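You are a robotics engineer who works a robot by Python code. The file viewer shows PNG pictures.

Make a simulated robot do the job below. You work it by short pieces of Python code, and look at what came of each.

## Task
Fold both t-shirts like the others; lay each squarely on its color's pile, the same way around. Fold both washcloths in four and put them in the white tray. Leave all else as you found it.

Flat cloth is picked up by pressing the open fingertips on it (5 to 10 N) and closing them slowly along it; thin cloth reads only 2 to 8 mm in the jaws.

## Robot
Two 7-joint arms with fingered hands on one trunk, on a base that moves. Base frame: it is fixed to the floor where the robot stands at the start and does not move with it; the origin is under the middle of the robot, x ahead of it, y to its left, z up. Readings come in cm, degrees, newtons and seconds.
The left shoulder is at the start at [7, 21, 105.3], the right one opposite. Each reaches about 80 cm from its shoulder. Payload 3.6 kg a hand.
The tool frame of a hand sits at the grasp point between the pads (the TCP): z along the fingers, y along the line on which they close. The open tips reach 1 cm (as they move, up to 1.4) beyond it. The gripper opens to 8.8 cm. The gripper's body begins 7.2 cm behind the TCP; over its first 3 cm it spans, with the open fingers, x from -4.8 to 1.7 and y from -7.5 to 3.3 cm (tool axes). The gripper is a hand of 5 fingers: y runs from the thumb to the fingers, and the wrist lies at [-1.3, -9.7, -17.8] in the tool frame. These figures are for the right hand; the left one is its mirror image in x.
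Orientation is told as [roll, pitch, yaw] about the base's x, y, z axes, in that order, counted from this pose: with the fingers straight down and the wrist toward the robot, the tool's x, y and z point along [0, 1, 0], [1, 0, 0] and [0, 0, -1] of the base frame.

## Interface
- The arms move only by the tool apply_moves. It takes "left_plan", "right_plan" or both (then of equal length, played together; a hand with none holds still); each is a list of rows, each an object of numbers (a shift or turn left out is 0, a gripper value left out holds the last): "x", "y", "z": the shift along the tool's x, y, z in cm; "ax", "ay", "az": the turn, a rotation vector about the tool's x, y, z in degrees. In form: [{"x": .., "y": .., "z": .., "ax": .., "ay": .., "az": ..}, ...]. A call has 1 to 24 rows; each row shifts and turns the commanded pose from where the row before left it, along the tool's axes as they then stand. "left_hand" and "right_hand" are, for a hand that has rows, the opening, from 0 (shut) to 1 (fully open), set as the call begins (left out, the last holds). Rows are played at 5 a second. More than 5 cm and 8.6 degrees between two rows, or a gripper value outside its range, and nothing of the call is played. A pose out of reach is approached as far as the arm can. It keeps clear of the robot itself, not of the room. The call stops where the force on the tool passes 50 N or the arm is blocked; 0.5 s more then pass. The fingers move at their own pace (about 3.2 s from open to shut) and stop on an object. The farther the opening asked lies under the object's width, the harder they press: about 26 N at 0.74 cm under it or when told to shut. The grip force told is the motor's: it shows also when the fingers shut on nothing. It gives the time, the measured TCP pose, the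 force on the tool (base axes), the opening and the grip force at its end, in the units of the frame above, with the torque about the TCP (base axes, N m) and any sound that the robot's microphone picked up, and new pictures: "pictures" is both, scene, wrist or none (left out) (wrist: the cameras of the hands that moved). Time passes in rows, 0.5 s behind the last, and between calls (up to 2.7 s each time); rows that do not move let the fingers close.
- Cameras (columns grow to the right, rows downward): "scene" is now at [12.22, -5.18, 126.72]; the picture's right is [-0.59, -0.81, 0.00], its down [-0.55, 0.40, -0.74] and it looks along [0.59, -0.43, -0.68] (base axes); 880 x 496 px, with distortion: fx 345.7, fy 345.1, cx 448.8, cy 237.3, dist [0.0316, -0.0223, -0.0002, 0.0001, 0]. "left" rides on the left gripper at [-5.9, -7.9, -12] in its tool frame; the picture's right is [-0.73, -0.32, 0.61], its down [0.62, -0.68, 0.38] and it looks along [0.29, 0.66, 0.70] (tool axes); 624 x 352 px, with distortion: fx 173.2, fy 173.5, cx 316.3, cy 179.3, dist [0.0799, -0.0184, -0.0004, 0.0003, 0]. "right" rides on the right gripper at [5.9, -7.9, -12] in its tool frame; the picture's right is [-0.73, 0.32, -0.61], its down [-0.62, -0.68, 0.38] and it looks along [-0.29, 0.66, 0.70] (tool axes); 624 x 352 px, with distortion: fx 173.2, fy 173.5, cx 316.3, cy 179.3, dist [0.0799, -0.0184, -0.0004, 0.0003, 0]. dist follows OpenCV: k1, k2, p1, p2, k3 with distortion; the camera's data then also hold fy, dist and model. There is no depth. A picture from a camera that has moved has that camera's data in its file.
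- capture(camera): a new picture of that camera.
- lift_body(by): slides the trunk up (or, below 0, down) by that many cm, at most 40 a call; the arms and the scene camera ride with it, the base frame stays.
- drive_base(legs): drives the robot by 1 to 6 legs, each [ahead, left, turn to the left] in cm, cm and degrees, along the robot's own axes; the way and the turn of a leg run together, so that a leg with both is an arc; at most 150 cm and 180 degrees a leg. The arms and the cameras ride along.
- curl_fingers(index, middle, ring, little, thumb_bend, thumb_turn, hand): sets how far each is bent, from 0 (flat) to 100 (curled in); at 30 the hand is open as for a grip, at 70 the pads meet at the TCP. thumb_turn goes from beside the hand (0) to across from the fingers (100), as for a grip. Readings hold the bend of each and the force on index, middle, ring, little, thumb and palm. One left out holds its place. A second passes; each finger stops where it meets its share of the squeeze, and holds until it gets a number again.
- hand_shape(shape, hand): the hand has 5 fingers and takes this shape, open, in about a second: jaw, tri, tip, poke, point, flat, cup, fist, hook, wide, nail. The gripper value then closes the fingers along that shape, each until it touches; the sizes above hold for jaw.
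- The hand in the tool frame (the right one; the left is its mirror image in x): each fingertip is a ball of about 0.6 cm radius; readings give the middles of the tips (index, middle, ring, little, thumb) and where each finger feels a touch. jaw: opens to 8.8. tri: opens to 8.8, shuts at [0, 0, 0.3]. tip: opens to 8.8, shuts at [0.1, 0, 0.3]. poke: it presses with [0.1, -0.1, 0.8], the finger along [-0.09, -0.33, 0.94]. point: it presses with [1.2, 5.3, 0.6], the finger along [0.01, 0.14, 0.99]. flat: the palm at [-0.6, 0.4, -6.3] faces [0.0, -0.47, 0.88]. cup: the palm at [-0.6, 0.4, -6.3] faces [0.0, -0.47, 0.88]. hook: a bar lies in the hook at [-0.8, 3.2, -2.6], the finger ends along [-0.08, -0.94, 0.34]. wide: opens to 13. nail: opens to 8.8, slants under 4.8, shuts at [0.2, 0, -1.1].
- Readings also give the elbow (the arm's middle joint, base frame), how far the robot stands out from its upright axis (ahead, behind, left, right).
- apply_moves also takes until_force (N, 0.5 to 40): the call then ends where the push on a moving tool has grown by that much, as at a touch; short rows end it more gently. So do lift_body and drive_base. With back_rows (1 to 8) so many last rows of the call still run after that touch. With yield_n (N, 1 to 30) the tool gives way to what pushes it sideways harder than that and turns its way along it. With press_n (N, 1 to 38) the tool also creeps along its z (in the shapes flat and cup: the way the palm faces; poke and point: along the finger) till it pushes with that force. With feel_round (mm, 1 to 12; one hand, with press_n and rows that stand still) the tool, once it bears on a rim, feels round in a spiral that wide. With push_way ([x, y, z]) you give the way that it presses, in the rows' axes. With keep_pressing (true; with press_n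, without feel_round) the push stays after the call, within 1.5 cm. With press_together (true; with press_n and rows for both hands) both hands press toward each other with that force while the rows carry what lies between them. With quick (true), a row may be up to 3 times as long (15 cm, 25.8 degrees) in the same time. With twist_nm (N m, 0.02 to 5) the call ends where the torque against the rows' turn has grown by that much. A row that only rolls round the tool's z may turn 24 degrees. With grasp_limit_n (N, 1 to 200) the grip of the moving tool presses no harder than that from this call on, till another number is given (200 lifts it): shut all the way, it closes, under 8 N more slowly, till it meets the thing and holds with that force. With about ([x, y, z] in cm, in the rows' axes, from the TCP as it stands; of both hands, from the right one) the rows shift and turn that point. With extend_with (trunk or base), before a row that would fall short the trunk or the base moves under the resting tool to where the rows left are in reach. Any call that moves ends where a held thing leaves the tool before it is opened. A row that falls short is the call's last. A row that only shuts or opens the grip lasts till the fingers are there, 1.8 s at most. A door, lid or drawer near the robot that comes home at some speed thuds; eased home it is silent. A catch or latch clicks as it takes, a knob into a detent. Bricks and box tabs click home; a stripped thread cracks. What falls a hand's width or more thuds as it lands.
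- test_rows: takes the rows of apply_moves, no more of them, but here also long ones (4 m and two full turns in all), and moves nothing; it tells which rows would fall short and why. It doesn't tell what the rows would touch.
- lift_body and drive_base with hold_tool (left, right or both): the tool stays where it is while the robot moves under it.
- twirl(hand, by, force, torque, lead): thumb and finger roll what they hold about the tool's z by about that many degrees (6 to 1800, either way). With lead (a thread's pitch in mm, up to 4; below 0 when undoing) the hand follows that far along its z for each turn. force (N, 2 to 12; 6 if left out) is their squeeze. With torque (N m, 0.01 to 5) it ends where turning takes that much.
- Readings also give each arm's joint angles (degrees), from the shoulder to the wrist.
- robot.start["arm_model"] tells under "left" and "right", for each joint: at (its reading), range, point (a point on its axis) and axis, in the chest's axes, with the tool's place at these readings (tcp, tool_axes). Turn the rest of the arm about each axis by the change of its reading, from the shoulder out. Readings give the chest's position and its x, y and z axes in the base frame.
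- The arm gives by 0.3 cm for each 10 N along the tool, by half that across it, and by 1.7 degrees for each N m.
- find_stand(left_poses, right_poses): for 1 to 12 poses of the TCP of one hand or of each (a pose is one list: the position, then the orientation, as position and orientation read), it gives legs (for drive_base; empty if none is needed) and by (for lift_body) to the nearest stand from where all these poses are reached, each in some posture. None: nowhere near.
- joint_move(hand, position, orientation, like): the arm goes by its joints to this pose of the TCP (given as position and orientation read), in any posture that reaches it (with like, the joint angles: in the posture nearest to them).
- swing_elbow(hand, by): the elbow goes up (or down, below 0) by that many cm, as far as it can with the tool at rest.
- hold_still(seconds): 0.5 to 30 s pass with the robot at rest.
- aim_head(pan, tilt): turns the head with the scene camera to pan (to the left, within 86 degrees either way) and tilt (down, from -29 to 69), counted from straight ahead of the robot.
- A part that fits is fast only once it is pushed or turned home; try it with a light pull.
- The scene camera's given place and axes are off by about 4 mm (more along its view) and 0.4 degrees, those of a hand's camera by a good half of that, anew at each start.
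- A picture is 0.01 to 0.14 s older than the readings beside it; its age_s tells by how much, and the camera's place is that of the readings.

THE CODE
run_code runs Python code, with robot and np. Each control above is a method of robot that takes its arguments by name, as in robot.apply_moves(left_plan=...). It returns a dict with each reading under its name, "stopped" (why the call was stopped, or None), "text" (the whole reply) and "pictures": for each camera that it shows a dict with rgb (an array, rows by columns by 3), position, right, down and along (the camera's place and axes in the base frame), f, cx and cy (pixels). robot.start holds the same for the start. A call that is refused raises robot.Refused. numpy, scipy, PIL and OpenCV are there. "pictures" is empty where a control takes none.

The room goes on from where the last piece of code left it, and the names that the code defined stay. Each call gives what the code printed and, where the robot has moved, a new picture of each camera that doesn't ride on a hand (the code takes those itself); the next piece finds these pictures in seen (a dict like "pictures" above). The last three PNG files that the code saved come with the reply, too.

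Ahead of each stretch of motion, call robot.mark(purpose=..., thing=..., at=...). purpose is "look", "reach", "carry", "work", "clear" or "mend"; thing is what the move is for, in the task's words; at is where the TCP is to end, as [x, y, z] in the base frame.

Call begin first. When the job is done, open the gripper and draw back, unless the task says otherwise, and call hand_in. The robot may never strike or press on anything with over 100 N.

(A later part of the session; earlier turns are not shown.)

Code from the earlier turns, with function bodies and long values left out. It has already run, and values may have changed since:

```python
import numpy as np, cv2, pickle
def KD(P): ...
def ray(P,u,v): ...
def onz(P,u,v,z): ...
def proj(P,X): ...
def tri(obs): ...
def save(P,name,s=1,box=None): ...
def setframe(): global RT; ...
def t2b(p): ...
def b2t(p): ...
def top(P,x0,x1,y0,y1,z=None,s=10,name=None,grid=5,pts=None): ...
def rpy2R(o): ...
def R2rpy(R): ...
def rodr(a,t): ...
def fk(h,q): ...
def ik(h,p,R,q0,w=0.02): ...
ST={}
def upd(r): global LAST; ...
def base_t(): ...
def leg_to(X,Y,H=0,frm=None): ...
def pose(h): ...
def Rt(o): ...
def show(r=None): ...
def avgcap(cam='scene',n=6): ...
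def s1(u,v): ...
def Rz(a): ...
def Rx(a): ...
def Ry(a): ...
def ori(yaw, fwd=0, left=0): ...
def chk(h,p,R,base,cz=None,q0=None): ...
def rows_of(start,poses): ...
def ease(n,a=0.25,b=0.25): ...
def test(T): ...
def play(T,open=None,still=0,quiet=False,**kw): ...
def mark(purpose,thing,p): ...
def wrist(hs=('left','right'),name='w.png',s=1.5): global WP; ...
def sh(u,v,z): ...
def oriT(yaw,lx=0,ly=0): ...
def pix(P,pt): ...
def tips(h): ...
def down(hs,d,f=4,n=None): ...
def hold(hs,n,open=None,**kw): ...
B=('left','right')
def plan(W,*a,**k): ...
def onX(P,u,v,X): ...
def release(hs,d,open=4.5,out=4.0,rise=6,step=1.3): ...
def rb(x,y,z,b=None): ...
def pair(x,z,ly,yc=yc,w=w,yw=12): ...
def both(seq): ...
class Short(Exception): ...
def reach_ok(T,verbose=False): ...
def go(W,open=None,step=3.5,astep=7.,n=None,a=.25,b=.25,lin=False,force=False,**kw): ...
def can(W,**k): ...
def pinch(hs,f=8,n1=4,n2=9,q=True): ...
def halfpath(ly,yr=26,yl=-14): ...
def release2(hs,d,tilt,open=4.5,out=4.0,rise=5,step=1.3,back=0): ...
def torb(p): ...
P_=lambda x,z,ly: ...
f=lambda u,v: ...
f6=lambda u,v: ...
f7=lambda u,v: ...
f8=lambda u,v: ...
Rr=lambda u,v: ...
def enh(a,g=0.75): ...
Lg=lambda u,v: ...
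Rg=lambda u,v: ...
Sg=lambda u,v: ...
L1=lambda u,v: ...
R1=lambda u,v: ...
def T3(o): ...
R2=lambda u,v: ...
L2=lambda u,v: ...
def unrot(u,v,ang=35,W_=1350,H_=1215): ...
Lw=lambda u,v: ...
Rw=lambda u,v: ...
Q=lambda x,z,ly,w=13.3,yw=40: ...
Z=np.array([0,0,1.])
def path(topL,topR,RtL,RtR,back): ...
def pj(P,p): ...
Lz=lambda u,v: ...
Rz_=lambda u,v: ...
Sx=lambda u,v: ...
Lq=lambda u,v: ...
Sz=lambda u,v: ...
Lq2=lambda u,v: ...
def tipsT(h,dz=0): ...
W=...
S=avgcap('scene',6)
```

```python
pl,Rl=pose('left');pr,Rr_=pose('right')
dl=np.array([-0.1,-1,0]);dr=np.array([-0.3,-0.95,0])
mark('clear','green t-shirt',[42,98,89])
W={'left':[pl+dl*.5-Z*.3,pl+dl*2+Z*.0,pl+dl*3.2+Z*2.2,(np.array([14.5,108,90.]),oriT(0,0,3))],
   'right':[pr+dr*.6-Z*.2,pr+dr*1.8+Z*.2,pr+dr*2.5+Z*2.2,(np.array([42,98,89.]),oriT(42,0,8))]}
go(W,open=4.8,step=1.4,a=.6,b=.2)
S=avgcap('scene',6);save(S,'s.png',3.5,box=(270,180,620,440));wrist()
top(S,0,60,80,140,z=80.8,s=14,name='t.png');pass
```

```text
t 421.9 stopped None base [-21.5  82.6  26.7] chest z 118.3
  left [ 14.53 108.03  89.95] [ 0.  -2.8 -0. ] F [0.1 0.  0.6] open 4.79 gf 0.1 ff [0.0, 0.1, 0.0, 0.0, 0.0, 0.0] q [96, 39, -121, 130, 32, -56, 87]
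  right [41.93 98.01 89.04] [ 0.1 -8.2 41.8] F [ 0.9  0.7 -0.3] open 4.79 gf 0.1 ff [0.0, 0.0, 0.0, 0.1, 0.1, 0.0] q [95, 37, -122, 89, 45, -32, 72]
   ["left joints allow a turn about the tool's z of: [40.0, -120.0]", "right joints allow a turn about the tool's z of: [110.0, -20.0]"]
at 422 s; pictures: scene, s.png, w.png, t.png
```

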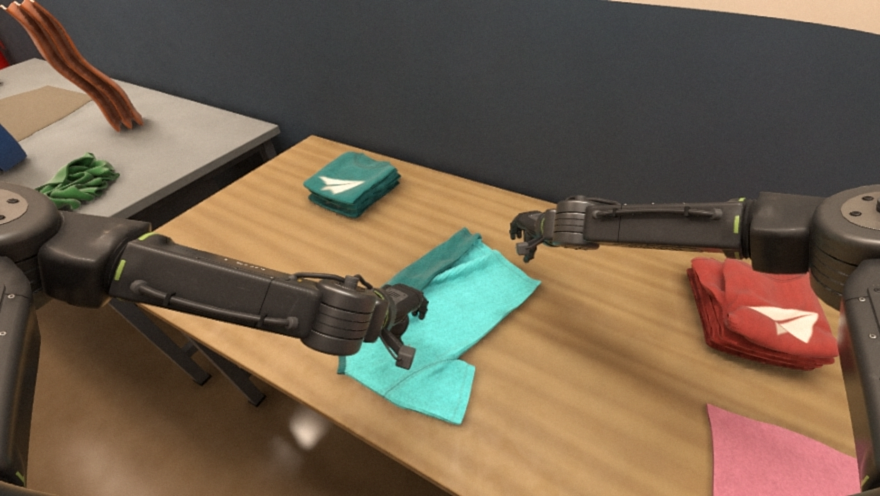

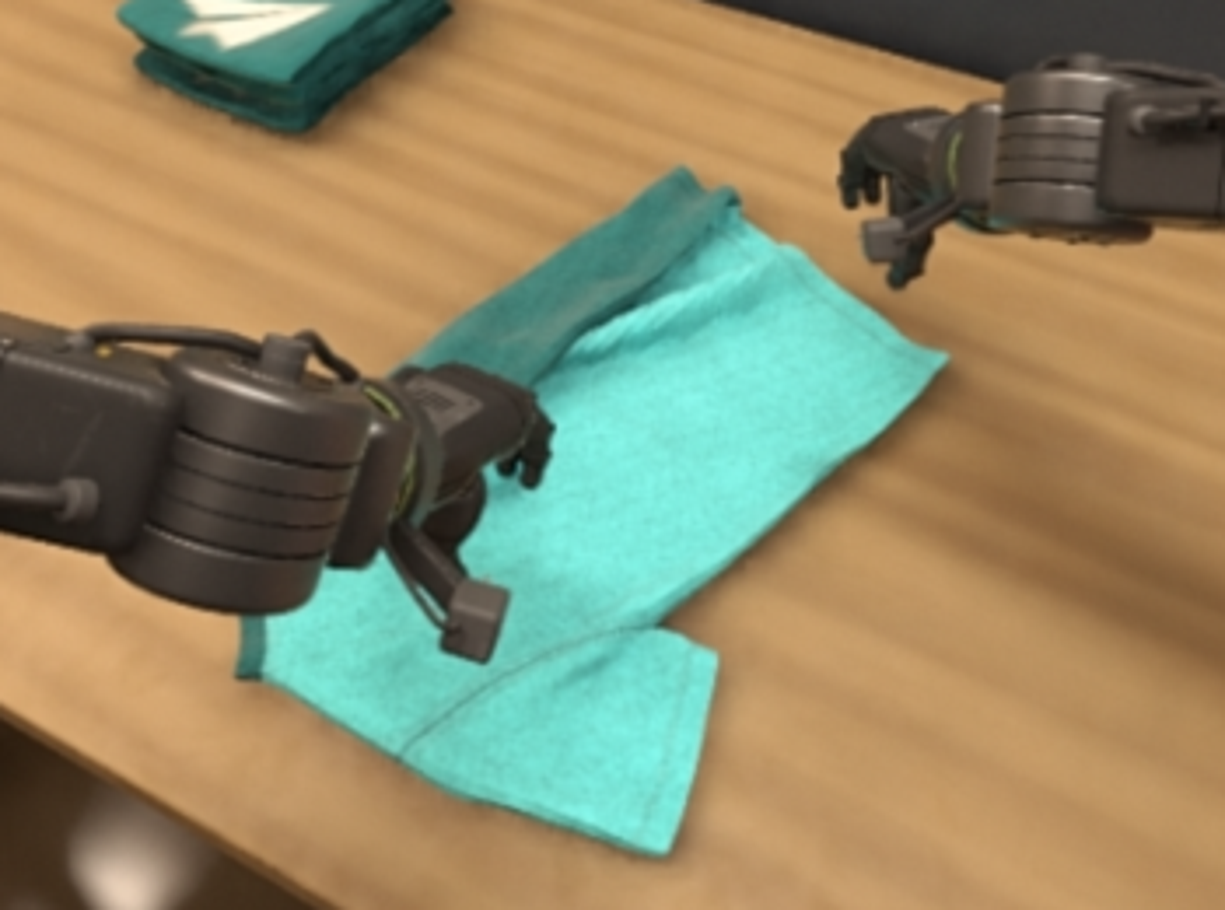

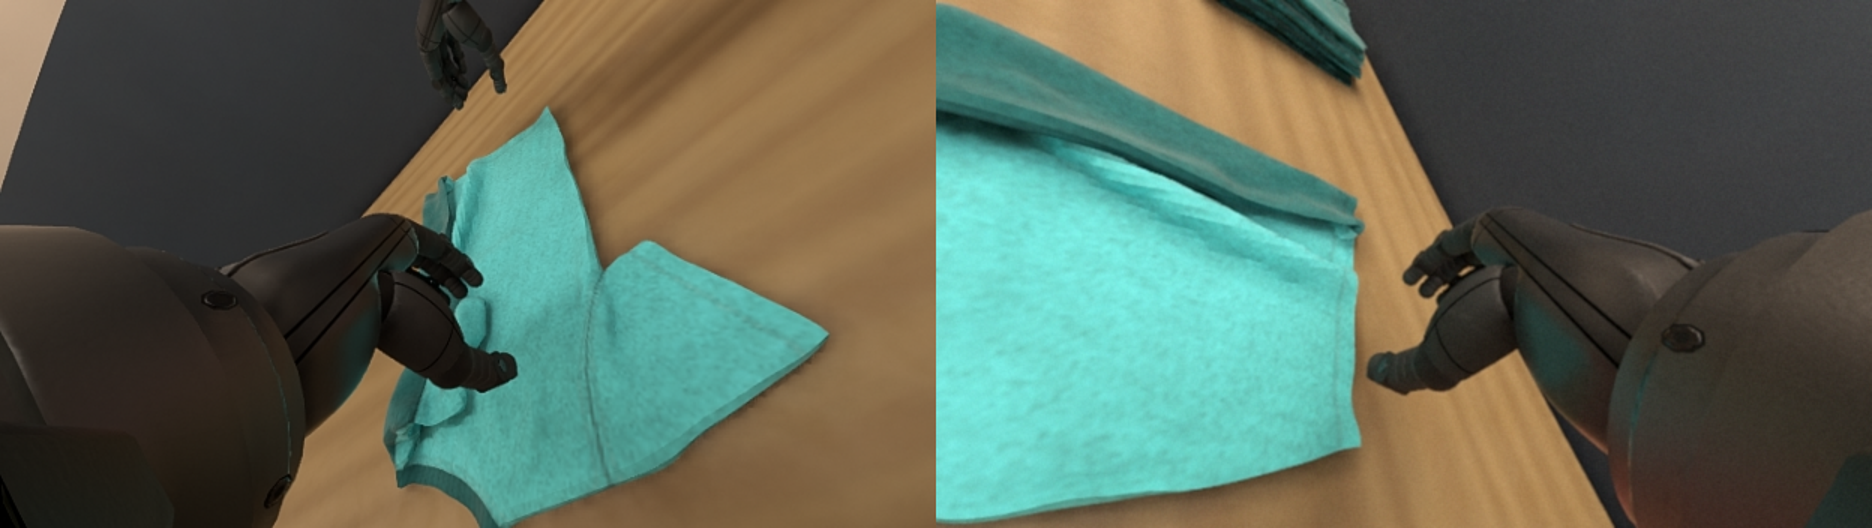

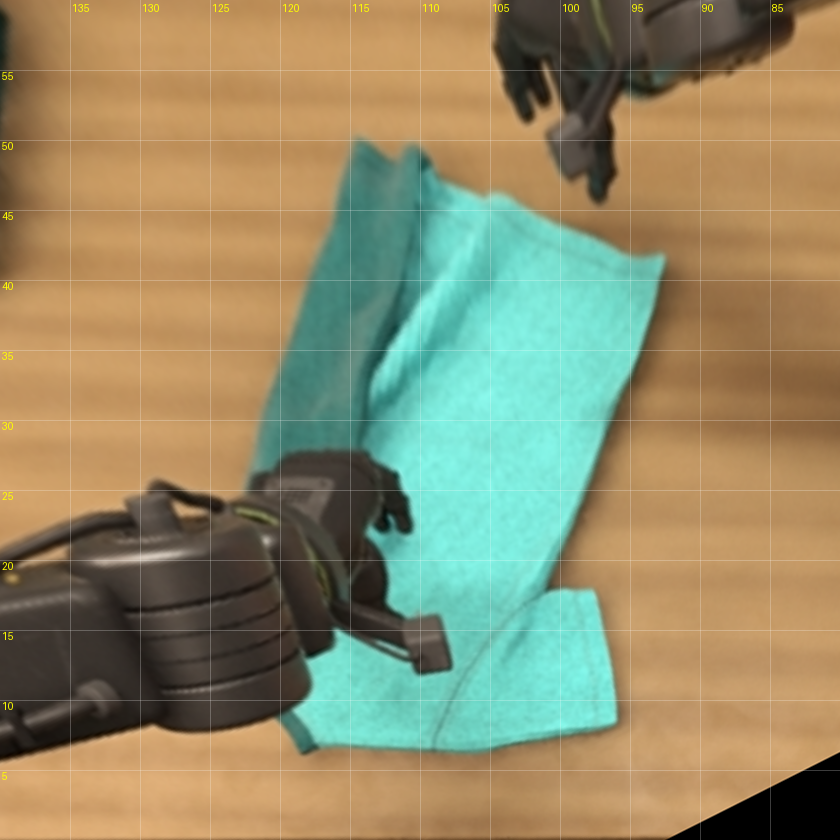

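```python
P=avgcap('left',10)
top(P,2,32,92,132,z=81,s=28,name='t.png',grid=2)
save(P,'w.png',7,box=(235,180,375,352))
```

```text
at 422 s; pictures: t.png, w.png
```

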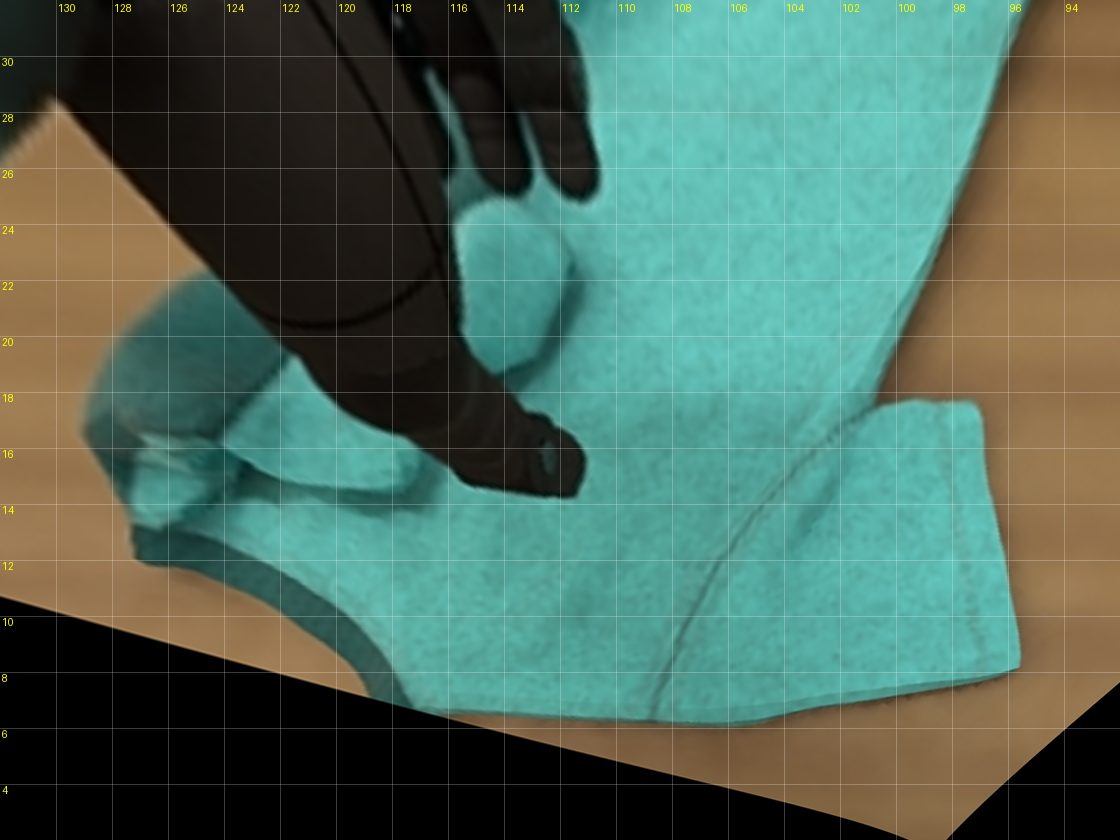

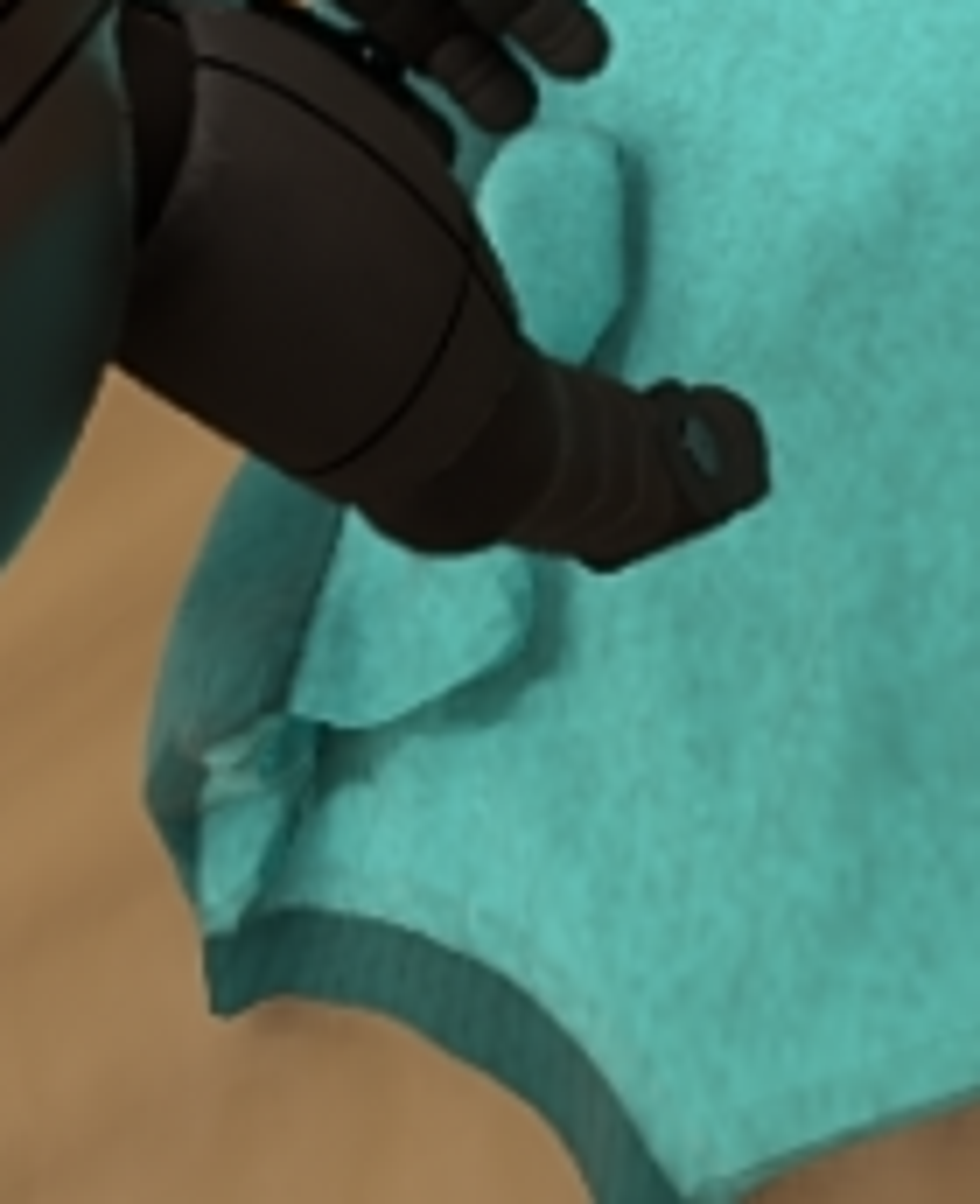

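```python
al=np.radians(-21);a_=np.array([np.cos(al),np.sin(al),0]);n_=np.array([-np.sin(al),np.cos(al),0]);N0=np.array([8.9,122.2,0])
sv=lambda s,v,z: N0+s*a_+v*n_+Z*z
pS=np.array([11.2,97.6,81.6]);pC=np.array([40.7,95.0,81.6])
W0={'left':[(pS+[.5,1.5,3.5],oriT(6,0,0)),(pS,oriT(6,0,0))],'right':[(pC+[.2,.4,3.5],oriT(27,0,2)),(pC,oriT(25,0,0))]}
W1={'left':[(sv(11,-16.5,87.5),oriT(0,0,3)),(sv(11,-9.5,91.3),oriT(-8,0,6)),(sv(11,-3,88.8),oriT(-16,0,6)),(sv(11,2.2,84.4),oriT(-24,0,6))],
    'right':[(sv(39.5,-12.4,83.4),oriT(34,0,6)),(sv(39.5,-9.5,85),oriT(44,0,10)),(sv(39.5,-7,84.2),oriT(54,0,14)),(sv(39.5,-5.2,82.5),oriT(62,0,16))]}
print(can({h:W0[h]+W1[h] for h in B},step=2))
mark('reach','green t-shirt',pS)
go(W0,open={'left':5.4,'right':4.8},step=2)
wrist(name='w0.png')
```

```text
27 rows: every row is in reach
True
t 424.2 stopped None base [-21.5  82.6  26.7] chest z 118.3
  left [11.21 97.58 81.59] [ 0.2 -0.2  6. ] F [ 0.3 -0.2  0.6] open 5.35 gf 0.1 ff [0.0, 0.1, 0.0, 0.0, 0.0, 0.0] q [79, 18, -121, 125, 22, -77, 106]
  right [40.74 94.96 81.61] [ 0.   0.1 24.9] F [ 0.7  0.3 -0.5] open 4.79 gf 0.0 ff [0.0, 0.0, 0.0, 0.0, 0.0, 0.0] q [87, 33, -122, 85, 45, -43, 85]
   ["left joints allow a turn about the tool's z of: [80.0, -70.0]", "right joints allow a turn about the tool's z of: [90.0, -30.0]"]
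at 424 s; pictures: scene, w0.png
```

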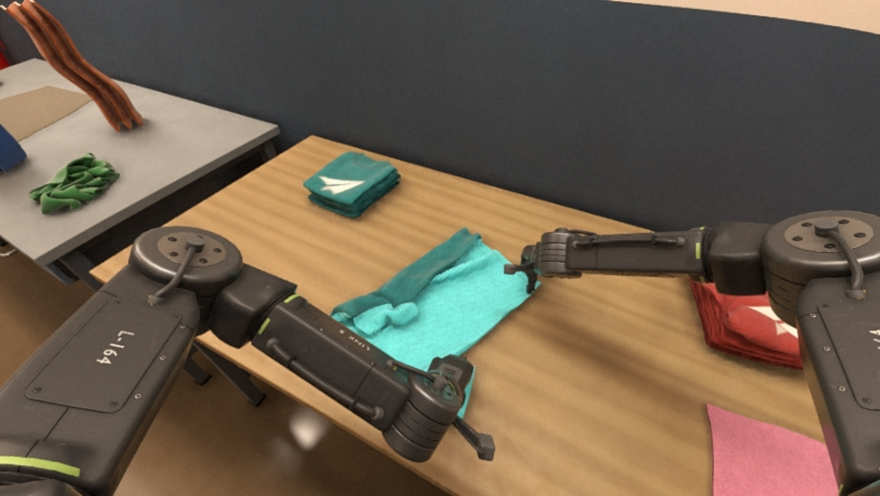

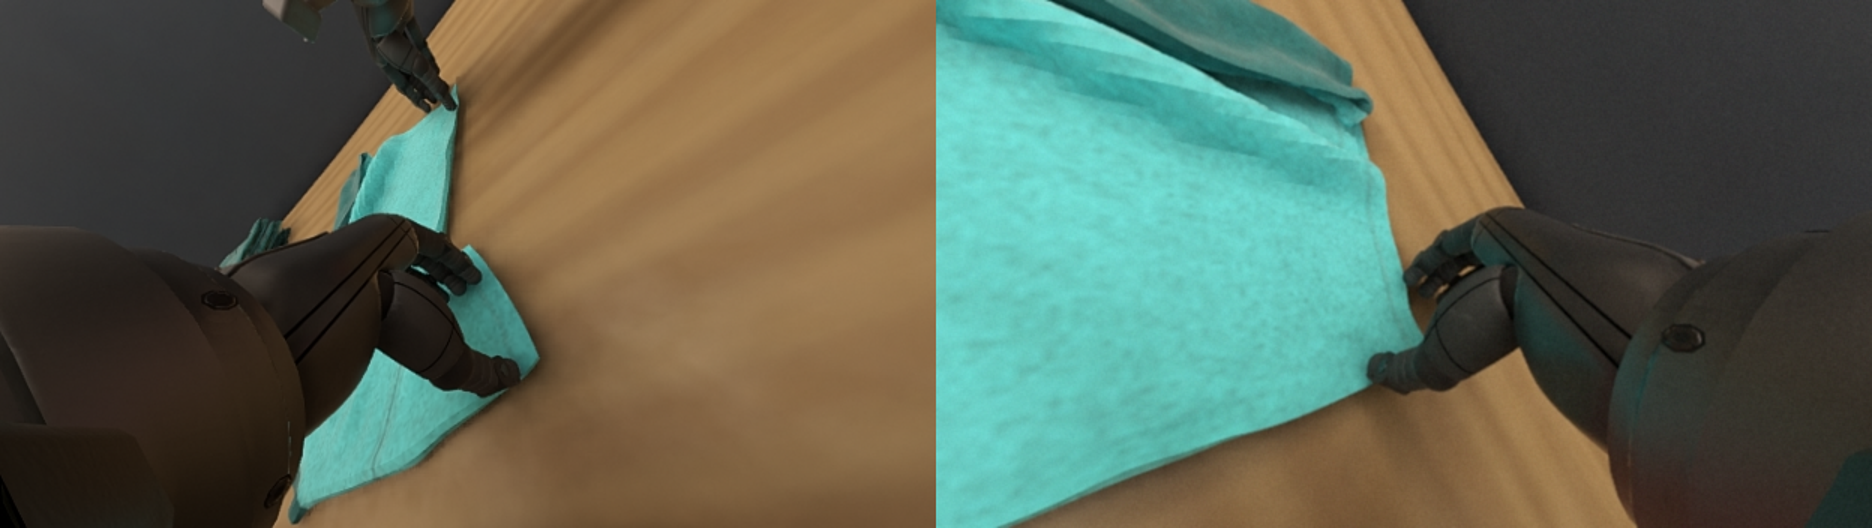

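```python
go({'left':[pS-Z*.25],'right':[pC+[-.4,.1,-.25]]},n=1,quiet=True)
pinch(B,8,n1=3)
assert all(ST[h+'_finger_force']>15 for h in B)
mark('work','green t-shirt',sv(11,2.2,84.4))
go(W1,step=1.5)
S=avgcap('scene',6);save(S,'s.png',3.5,box=(270,180,620,440));wrist()
top(S,0,60,80,140,z=81,s=14,name='t.png');pass
```

```text
t 431.2 stopped None base [-21.5  82.6  26.7] chest z 118.22
  left [11.2  97.58 81.2 ] [ 0.2 -0.3  6. ] F [-0.3  0.5  6.7] open 0.0 gf 25.4 ff [0.0, 0.0, 0.0, 0.0, 0.0, 0.0] q [79, 18, -122, 124, 21, -76, 107]
  right [40.22 95.14 81.12] [ 0.1  0.  24.9] F [-0.1 -0.7  8.7] open 0.0 gf 26.4 ff [0.0, 0.1, 0.1, 0.1, 0.1, 0.0] q [86, 33, -121, 85, 44, -43, 86]
   ["left joints allow a turn about the tool's z of: [80.0, -70.0]", "right joints allow a turn about the tool's z of: [90.0, -30.0]"]
   left tips [[-0.57, 0.72, 0.55], [1.03, 0.51, 0.47], [2.38, -0.1, -0.05], [3.62, -0.03, -0.98], [0.01, -0.54, 0.39]]
   right tips [[0.62, 0.17, 0.4], [-0.97, 0.02, 0.37], [-2.25, -0.09, 0.05], [-3.6, 0.04, -1.07], [-0.04, -0.92, 0.22]]
t 437.3 stopped None base [-21.5  82.6  26.7] chest z 118.28
  left [ 19.95 120.45  84.06] [ -0.1  -6.1 -23.6] F [ 1.4 -1.2  0.1] open 0.0 gf 25.9 ff [0.0, 0.1, 0.0, 0.1, 0.1, 0.1] q [103, 38, -144, 97, 53, 0, 45]
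  right [ 43.96 103.21  82.1 ] [  0.  -15.6  62. ] F [-0.1  1.3  1.9] open 0.0 gf 26.0 ff [0.0, 0.1, 0.1, 0.0, 0.1, 0.0] q [85, 25, -128, 63, 38, 0, 68]
   ["left joints allow a turn about the tool's z of: [0.0, -180.0]", "right joints allow a turn about the tool's z of: [120.0, -40.0]"]
at 437 s; pictures: scene, s.png, w.png, t.png
```

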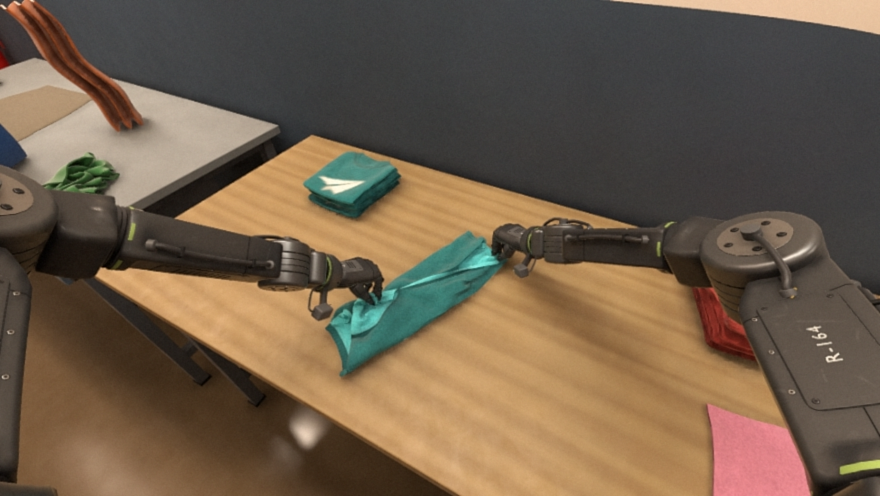

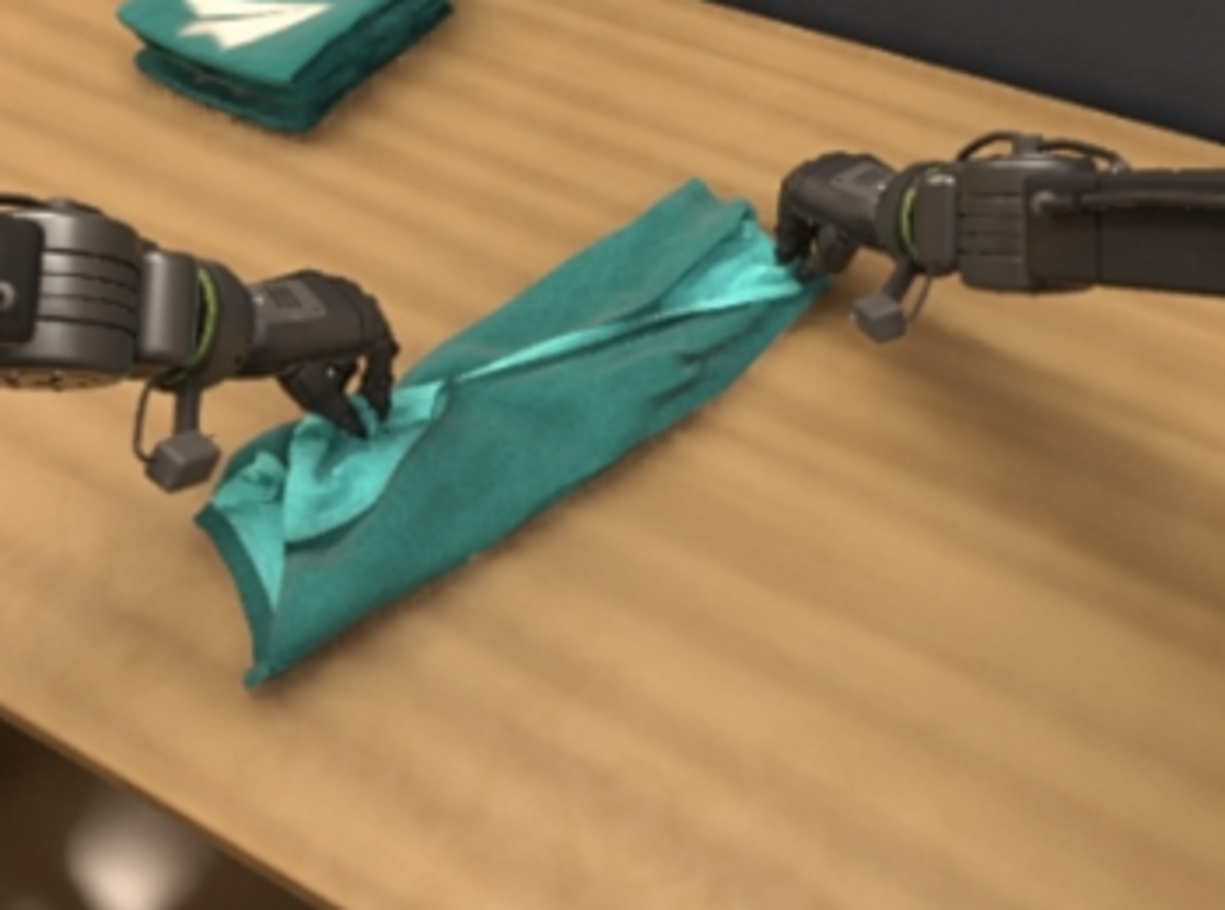

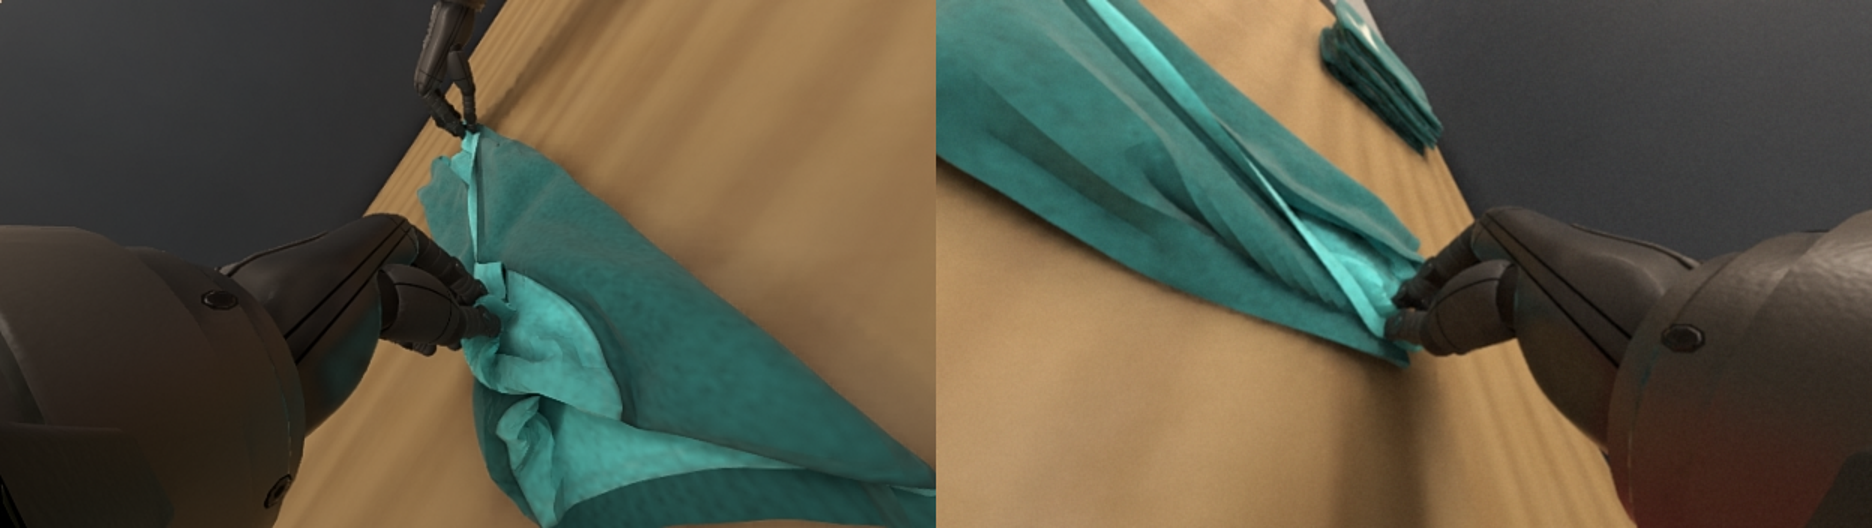

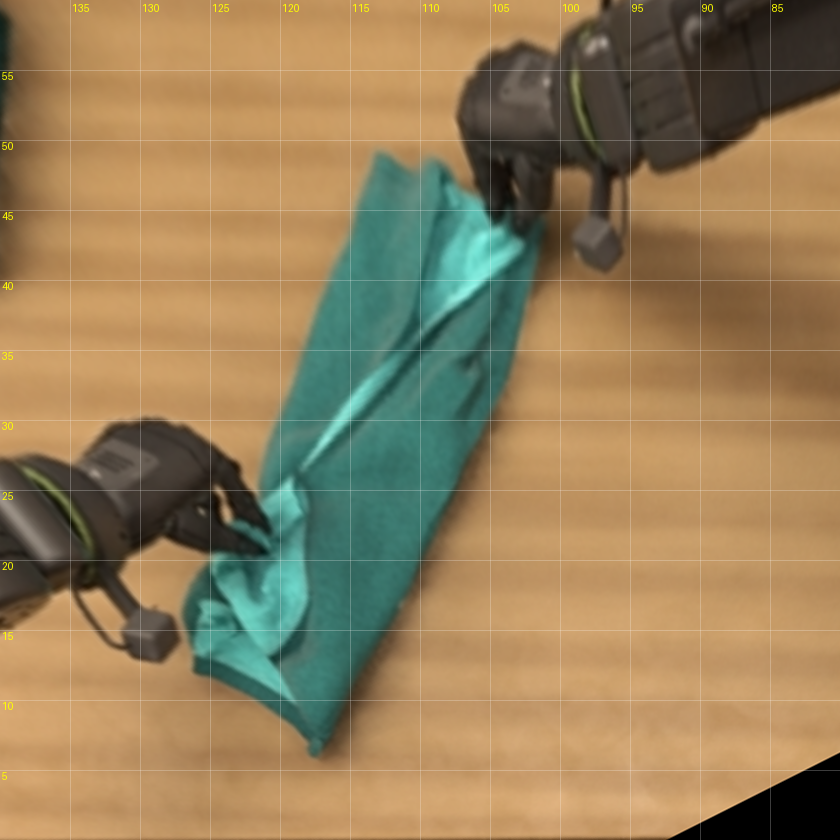

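```python
mark('mend','green t-shirt',sv(11,-17,86))
W={'left':[(sv(11,-1,90),oriT(-16,0,6)),(sv(11,-7.5,93),oriT(-8,0,6)),(sv(11,-13,90.5),oriT(-4,0,4)),(sv(11,-18,86),oriT(0,0,3))],
    'right':[(sv(39.3,-6.3,85),oriT(56,0,14)),(sv(39.3,-8.5,86.3),oriT(48,0,12)),(sv(39.3,-11.5,85.3),oriT(42,0,8)),(sv(39.3,-13.5,83.6),oriT(36,0,6))]}
go(W,step=1.8)
S=avgcap('scene',6);save(S,'s.png',3.5,box=(270,180,620,440));wrist()
top(S,0,60,80,140,z=81,s=14,name='t.png');pass
```

```text
t 441.4 stopped None base [-21.5  82.6  26.7] chest z 118.3
  left [ 12.66 101.38  86.  ] [-0.  -2.5 -0.4] F [0.5 0.2 0.1] open 0.0 gf 25.9 ff [0.0, 0.0, 0.1, 0.0, 0.0, 0.0] q [84, 30, -117, 130, 23, -68, 94]
  right [40.79 95.4  83.58] [ 0.  -6.4 36.1] F [ 0.3  0.9 -0.4] open 0.0 gf 25.9 ff [0.0, 0.0, 0.0, 0.0, 0.1, 0.0] q [88, 38, -122, 90, 34, -36, 83]
   ["left joints allow a turn about the tool's z of: [60.0, -80.0]", "right joints allow a turn about the tool's z of: [110.0, -30.0]"]
at 441 s; pictures: scene, s.png, w.png, t.png
```

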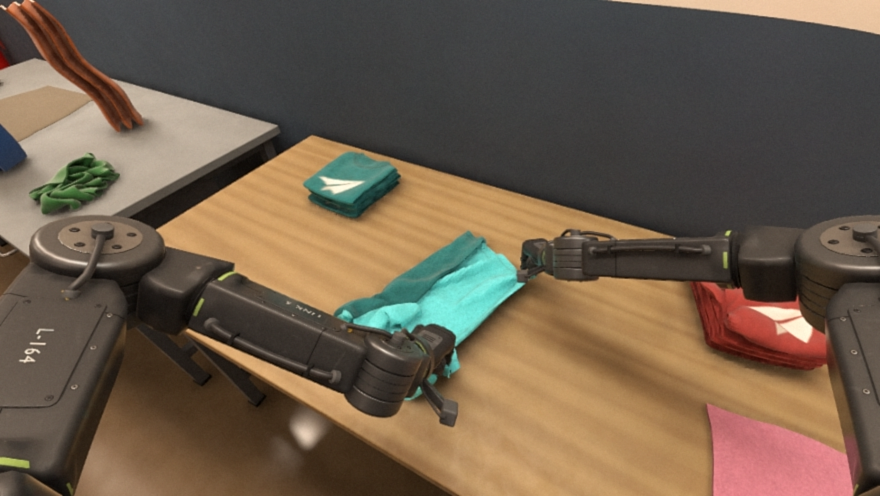

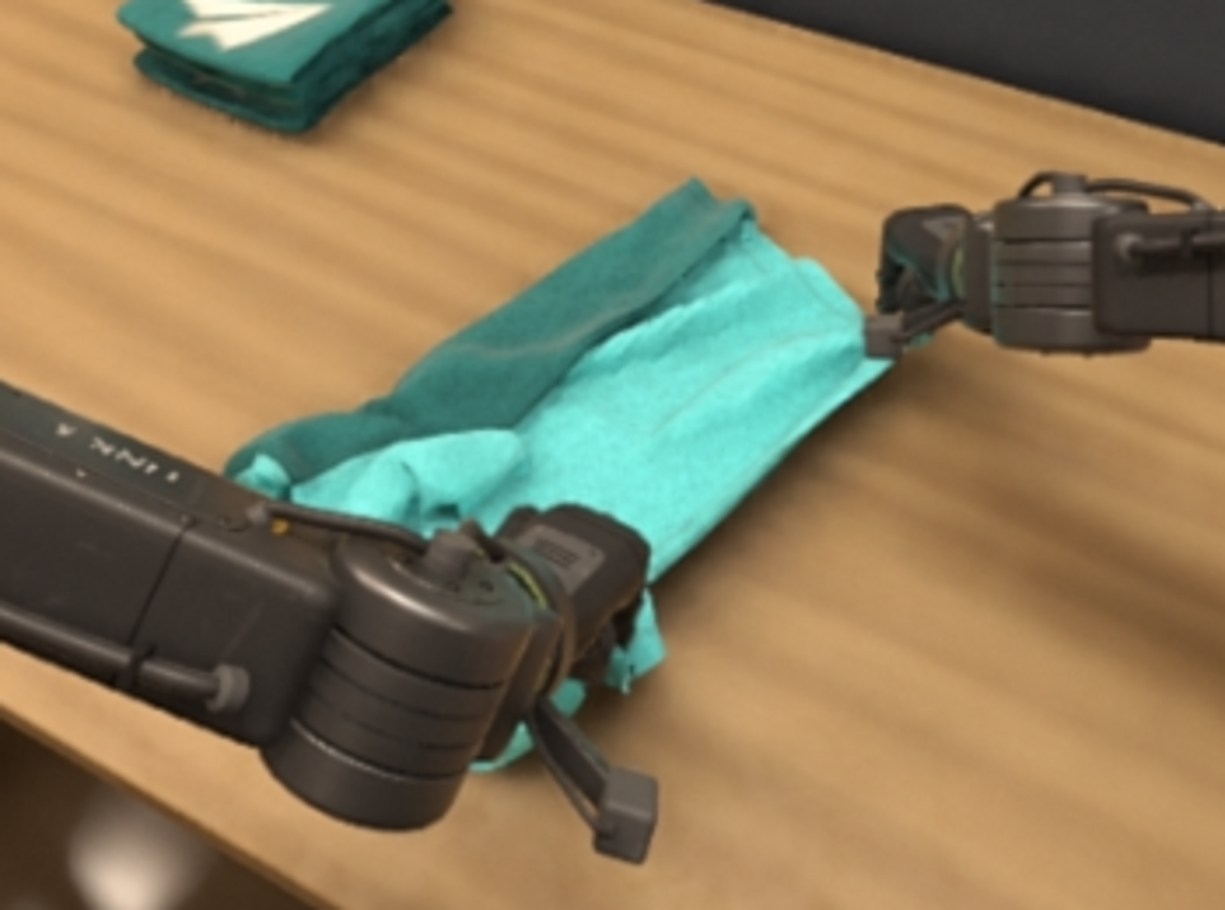

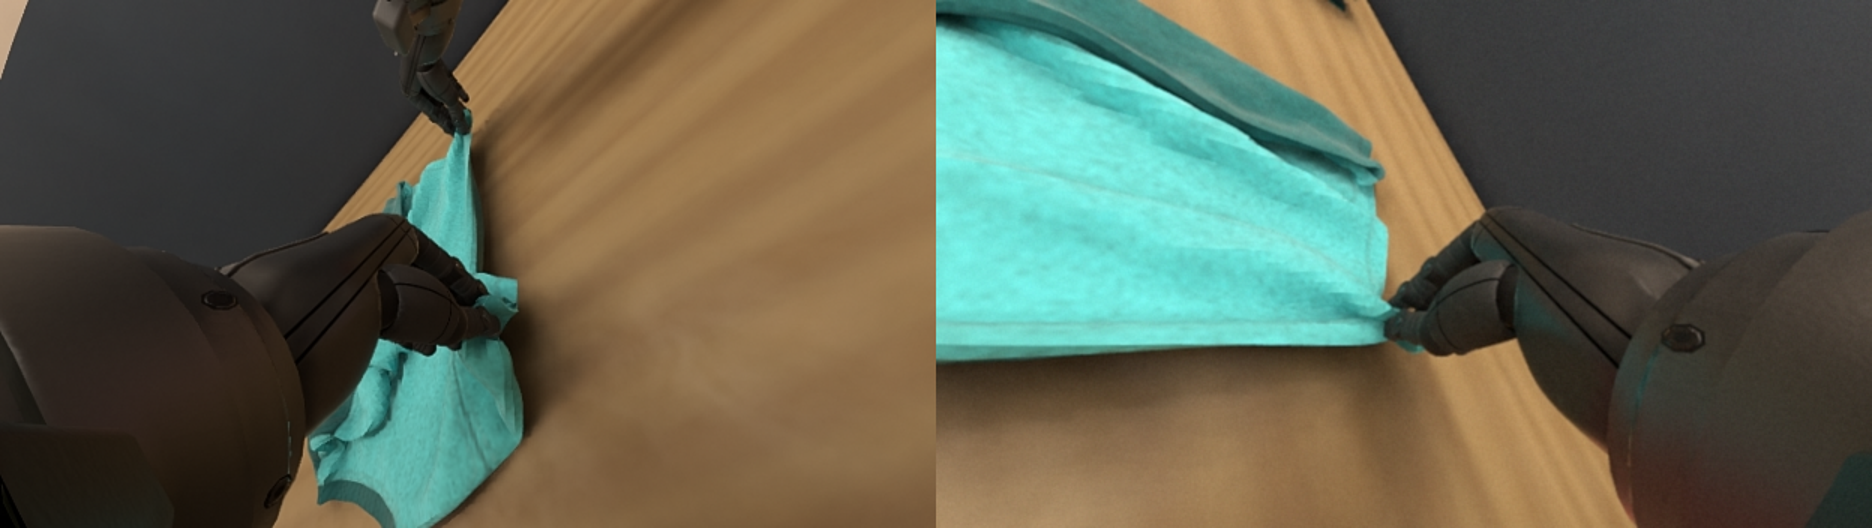

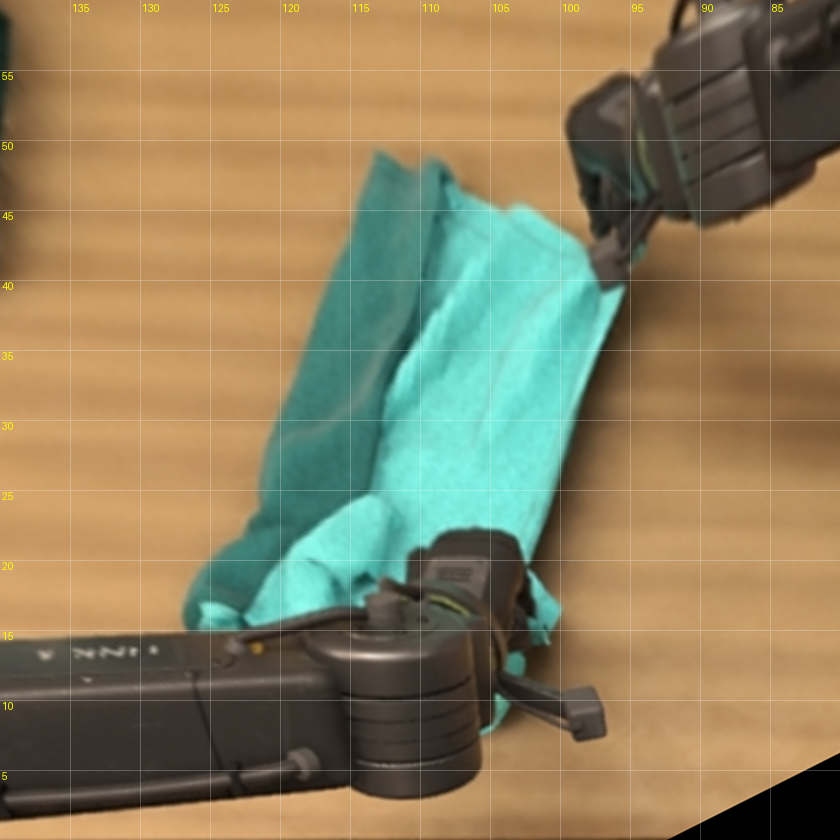

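```python
mark('work','green t-shirt',sv(12.5,0,84.4))
W={'left':[(sv(11.5,-12,86.6),oriT(-5,0,3)),(sv(12,-6.5,86.6),oriT(-12,0,5)),(sv(12.3,-2.5,86),oriT(-18,0,6))],
    'right':[(sv(39.3,-11.8,83.8),oriT(40,0,8)),(sv(39.3,-9.8,83.8),oriT(47,0,11)),(sv(39.3,-8.3,83.4),oriT(54,0,14))]}
go(W,step=1.5)
S=avgcap('scene',6);save(S,'s.png',3.5,box=(270,180,620,440));wrist()
top(S,0,60,80,140,z=81,s=14,name='t.png',pts=[sv(s,v,0) for s in (0,10,20,30,40) for v in (6.5,-10)]);pass
```

```text
t 444.4 stopped None base [-21.5  82.6  26.7] chest z 118.22
  left [ 19.48 115.53  86.06] [  0.1  -6.1 -17.9] F [ 0.6 -0.1  0.2] open 0.0 gf 25.8 ff [0.0, 0.1, 0.0, 0.0, 0.0, 0.0] q [98, 42, -130, 108, 38, -20, 60]
  right [ 42.63 100.45  83.38] [  0.  -13.8  53.9] F [0.2 1.3 0. ] open 0.0 gf 25.8 ff [0.0, 0.1, 0.0, 0.0, 0.1, 0.1] q [85, 33, -120, 77, 30, -15, 73]
   ["left joints allow a turn about the tool's z of: [10.0, -160.0]", "right joints allow a turn about the tool's z of: [130.0, -70.0]"]
at 444 s; pictures: scene, s.png, w.png, t.png
```

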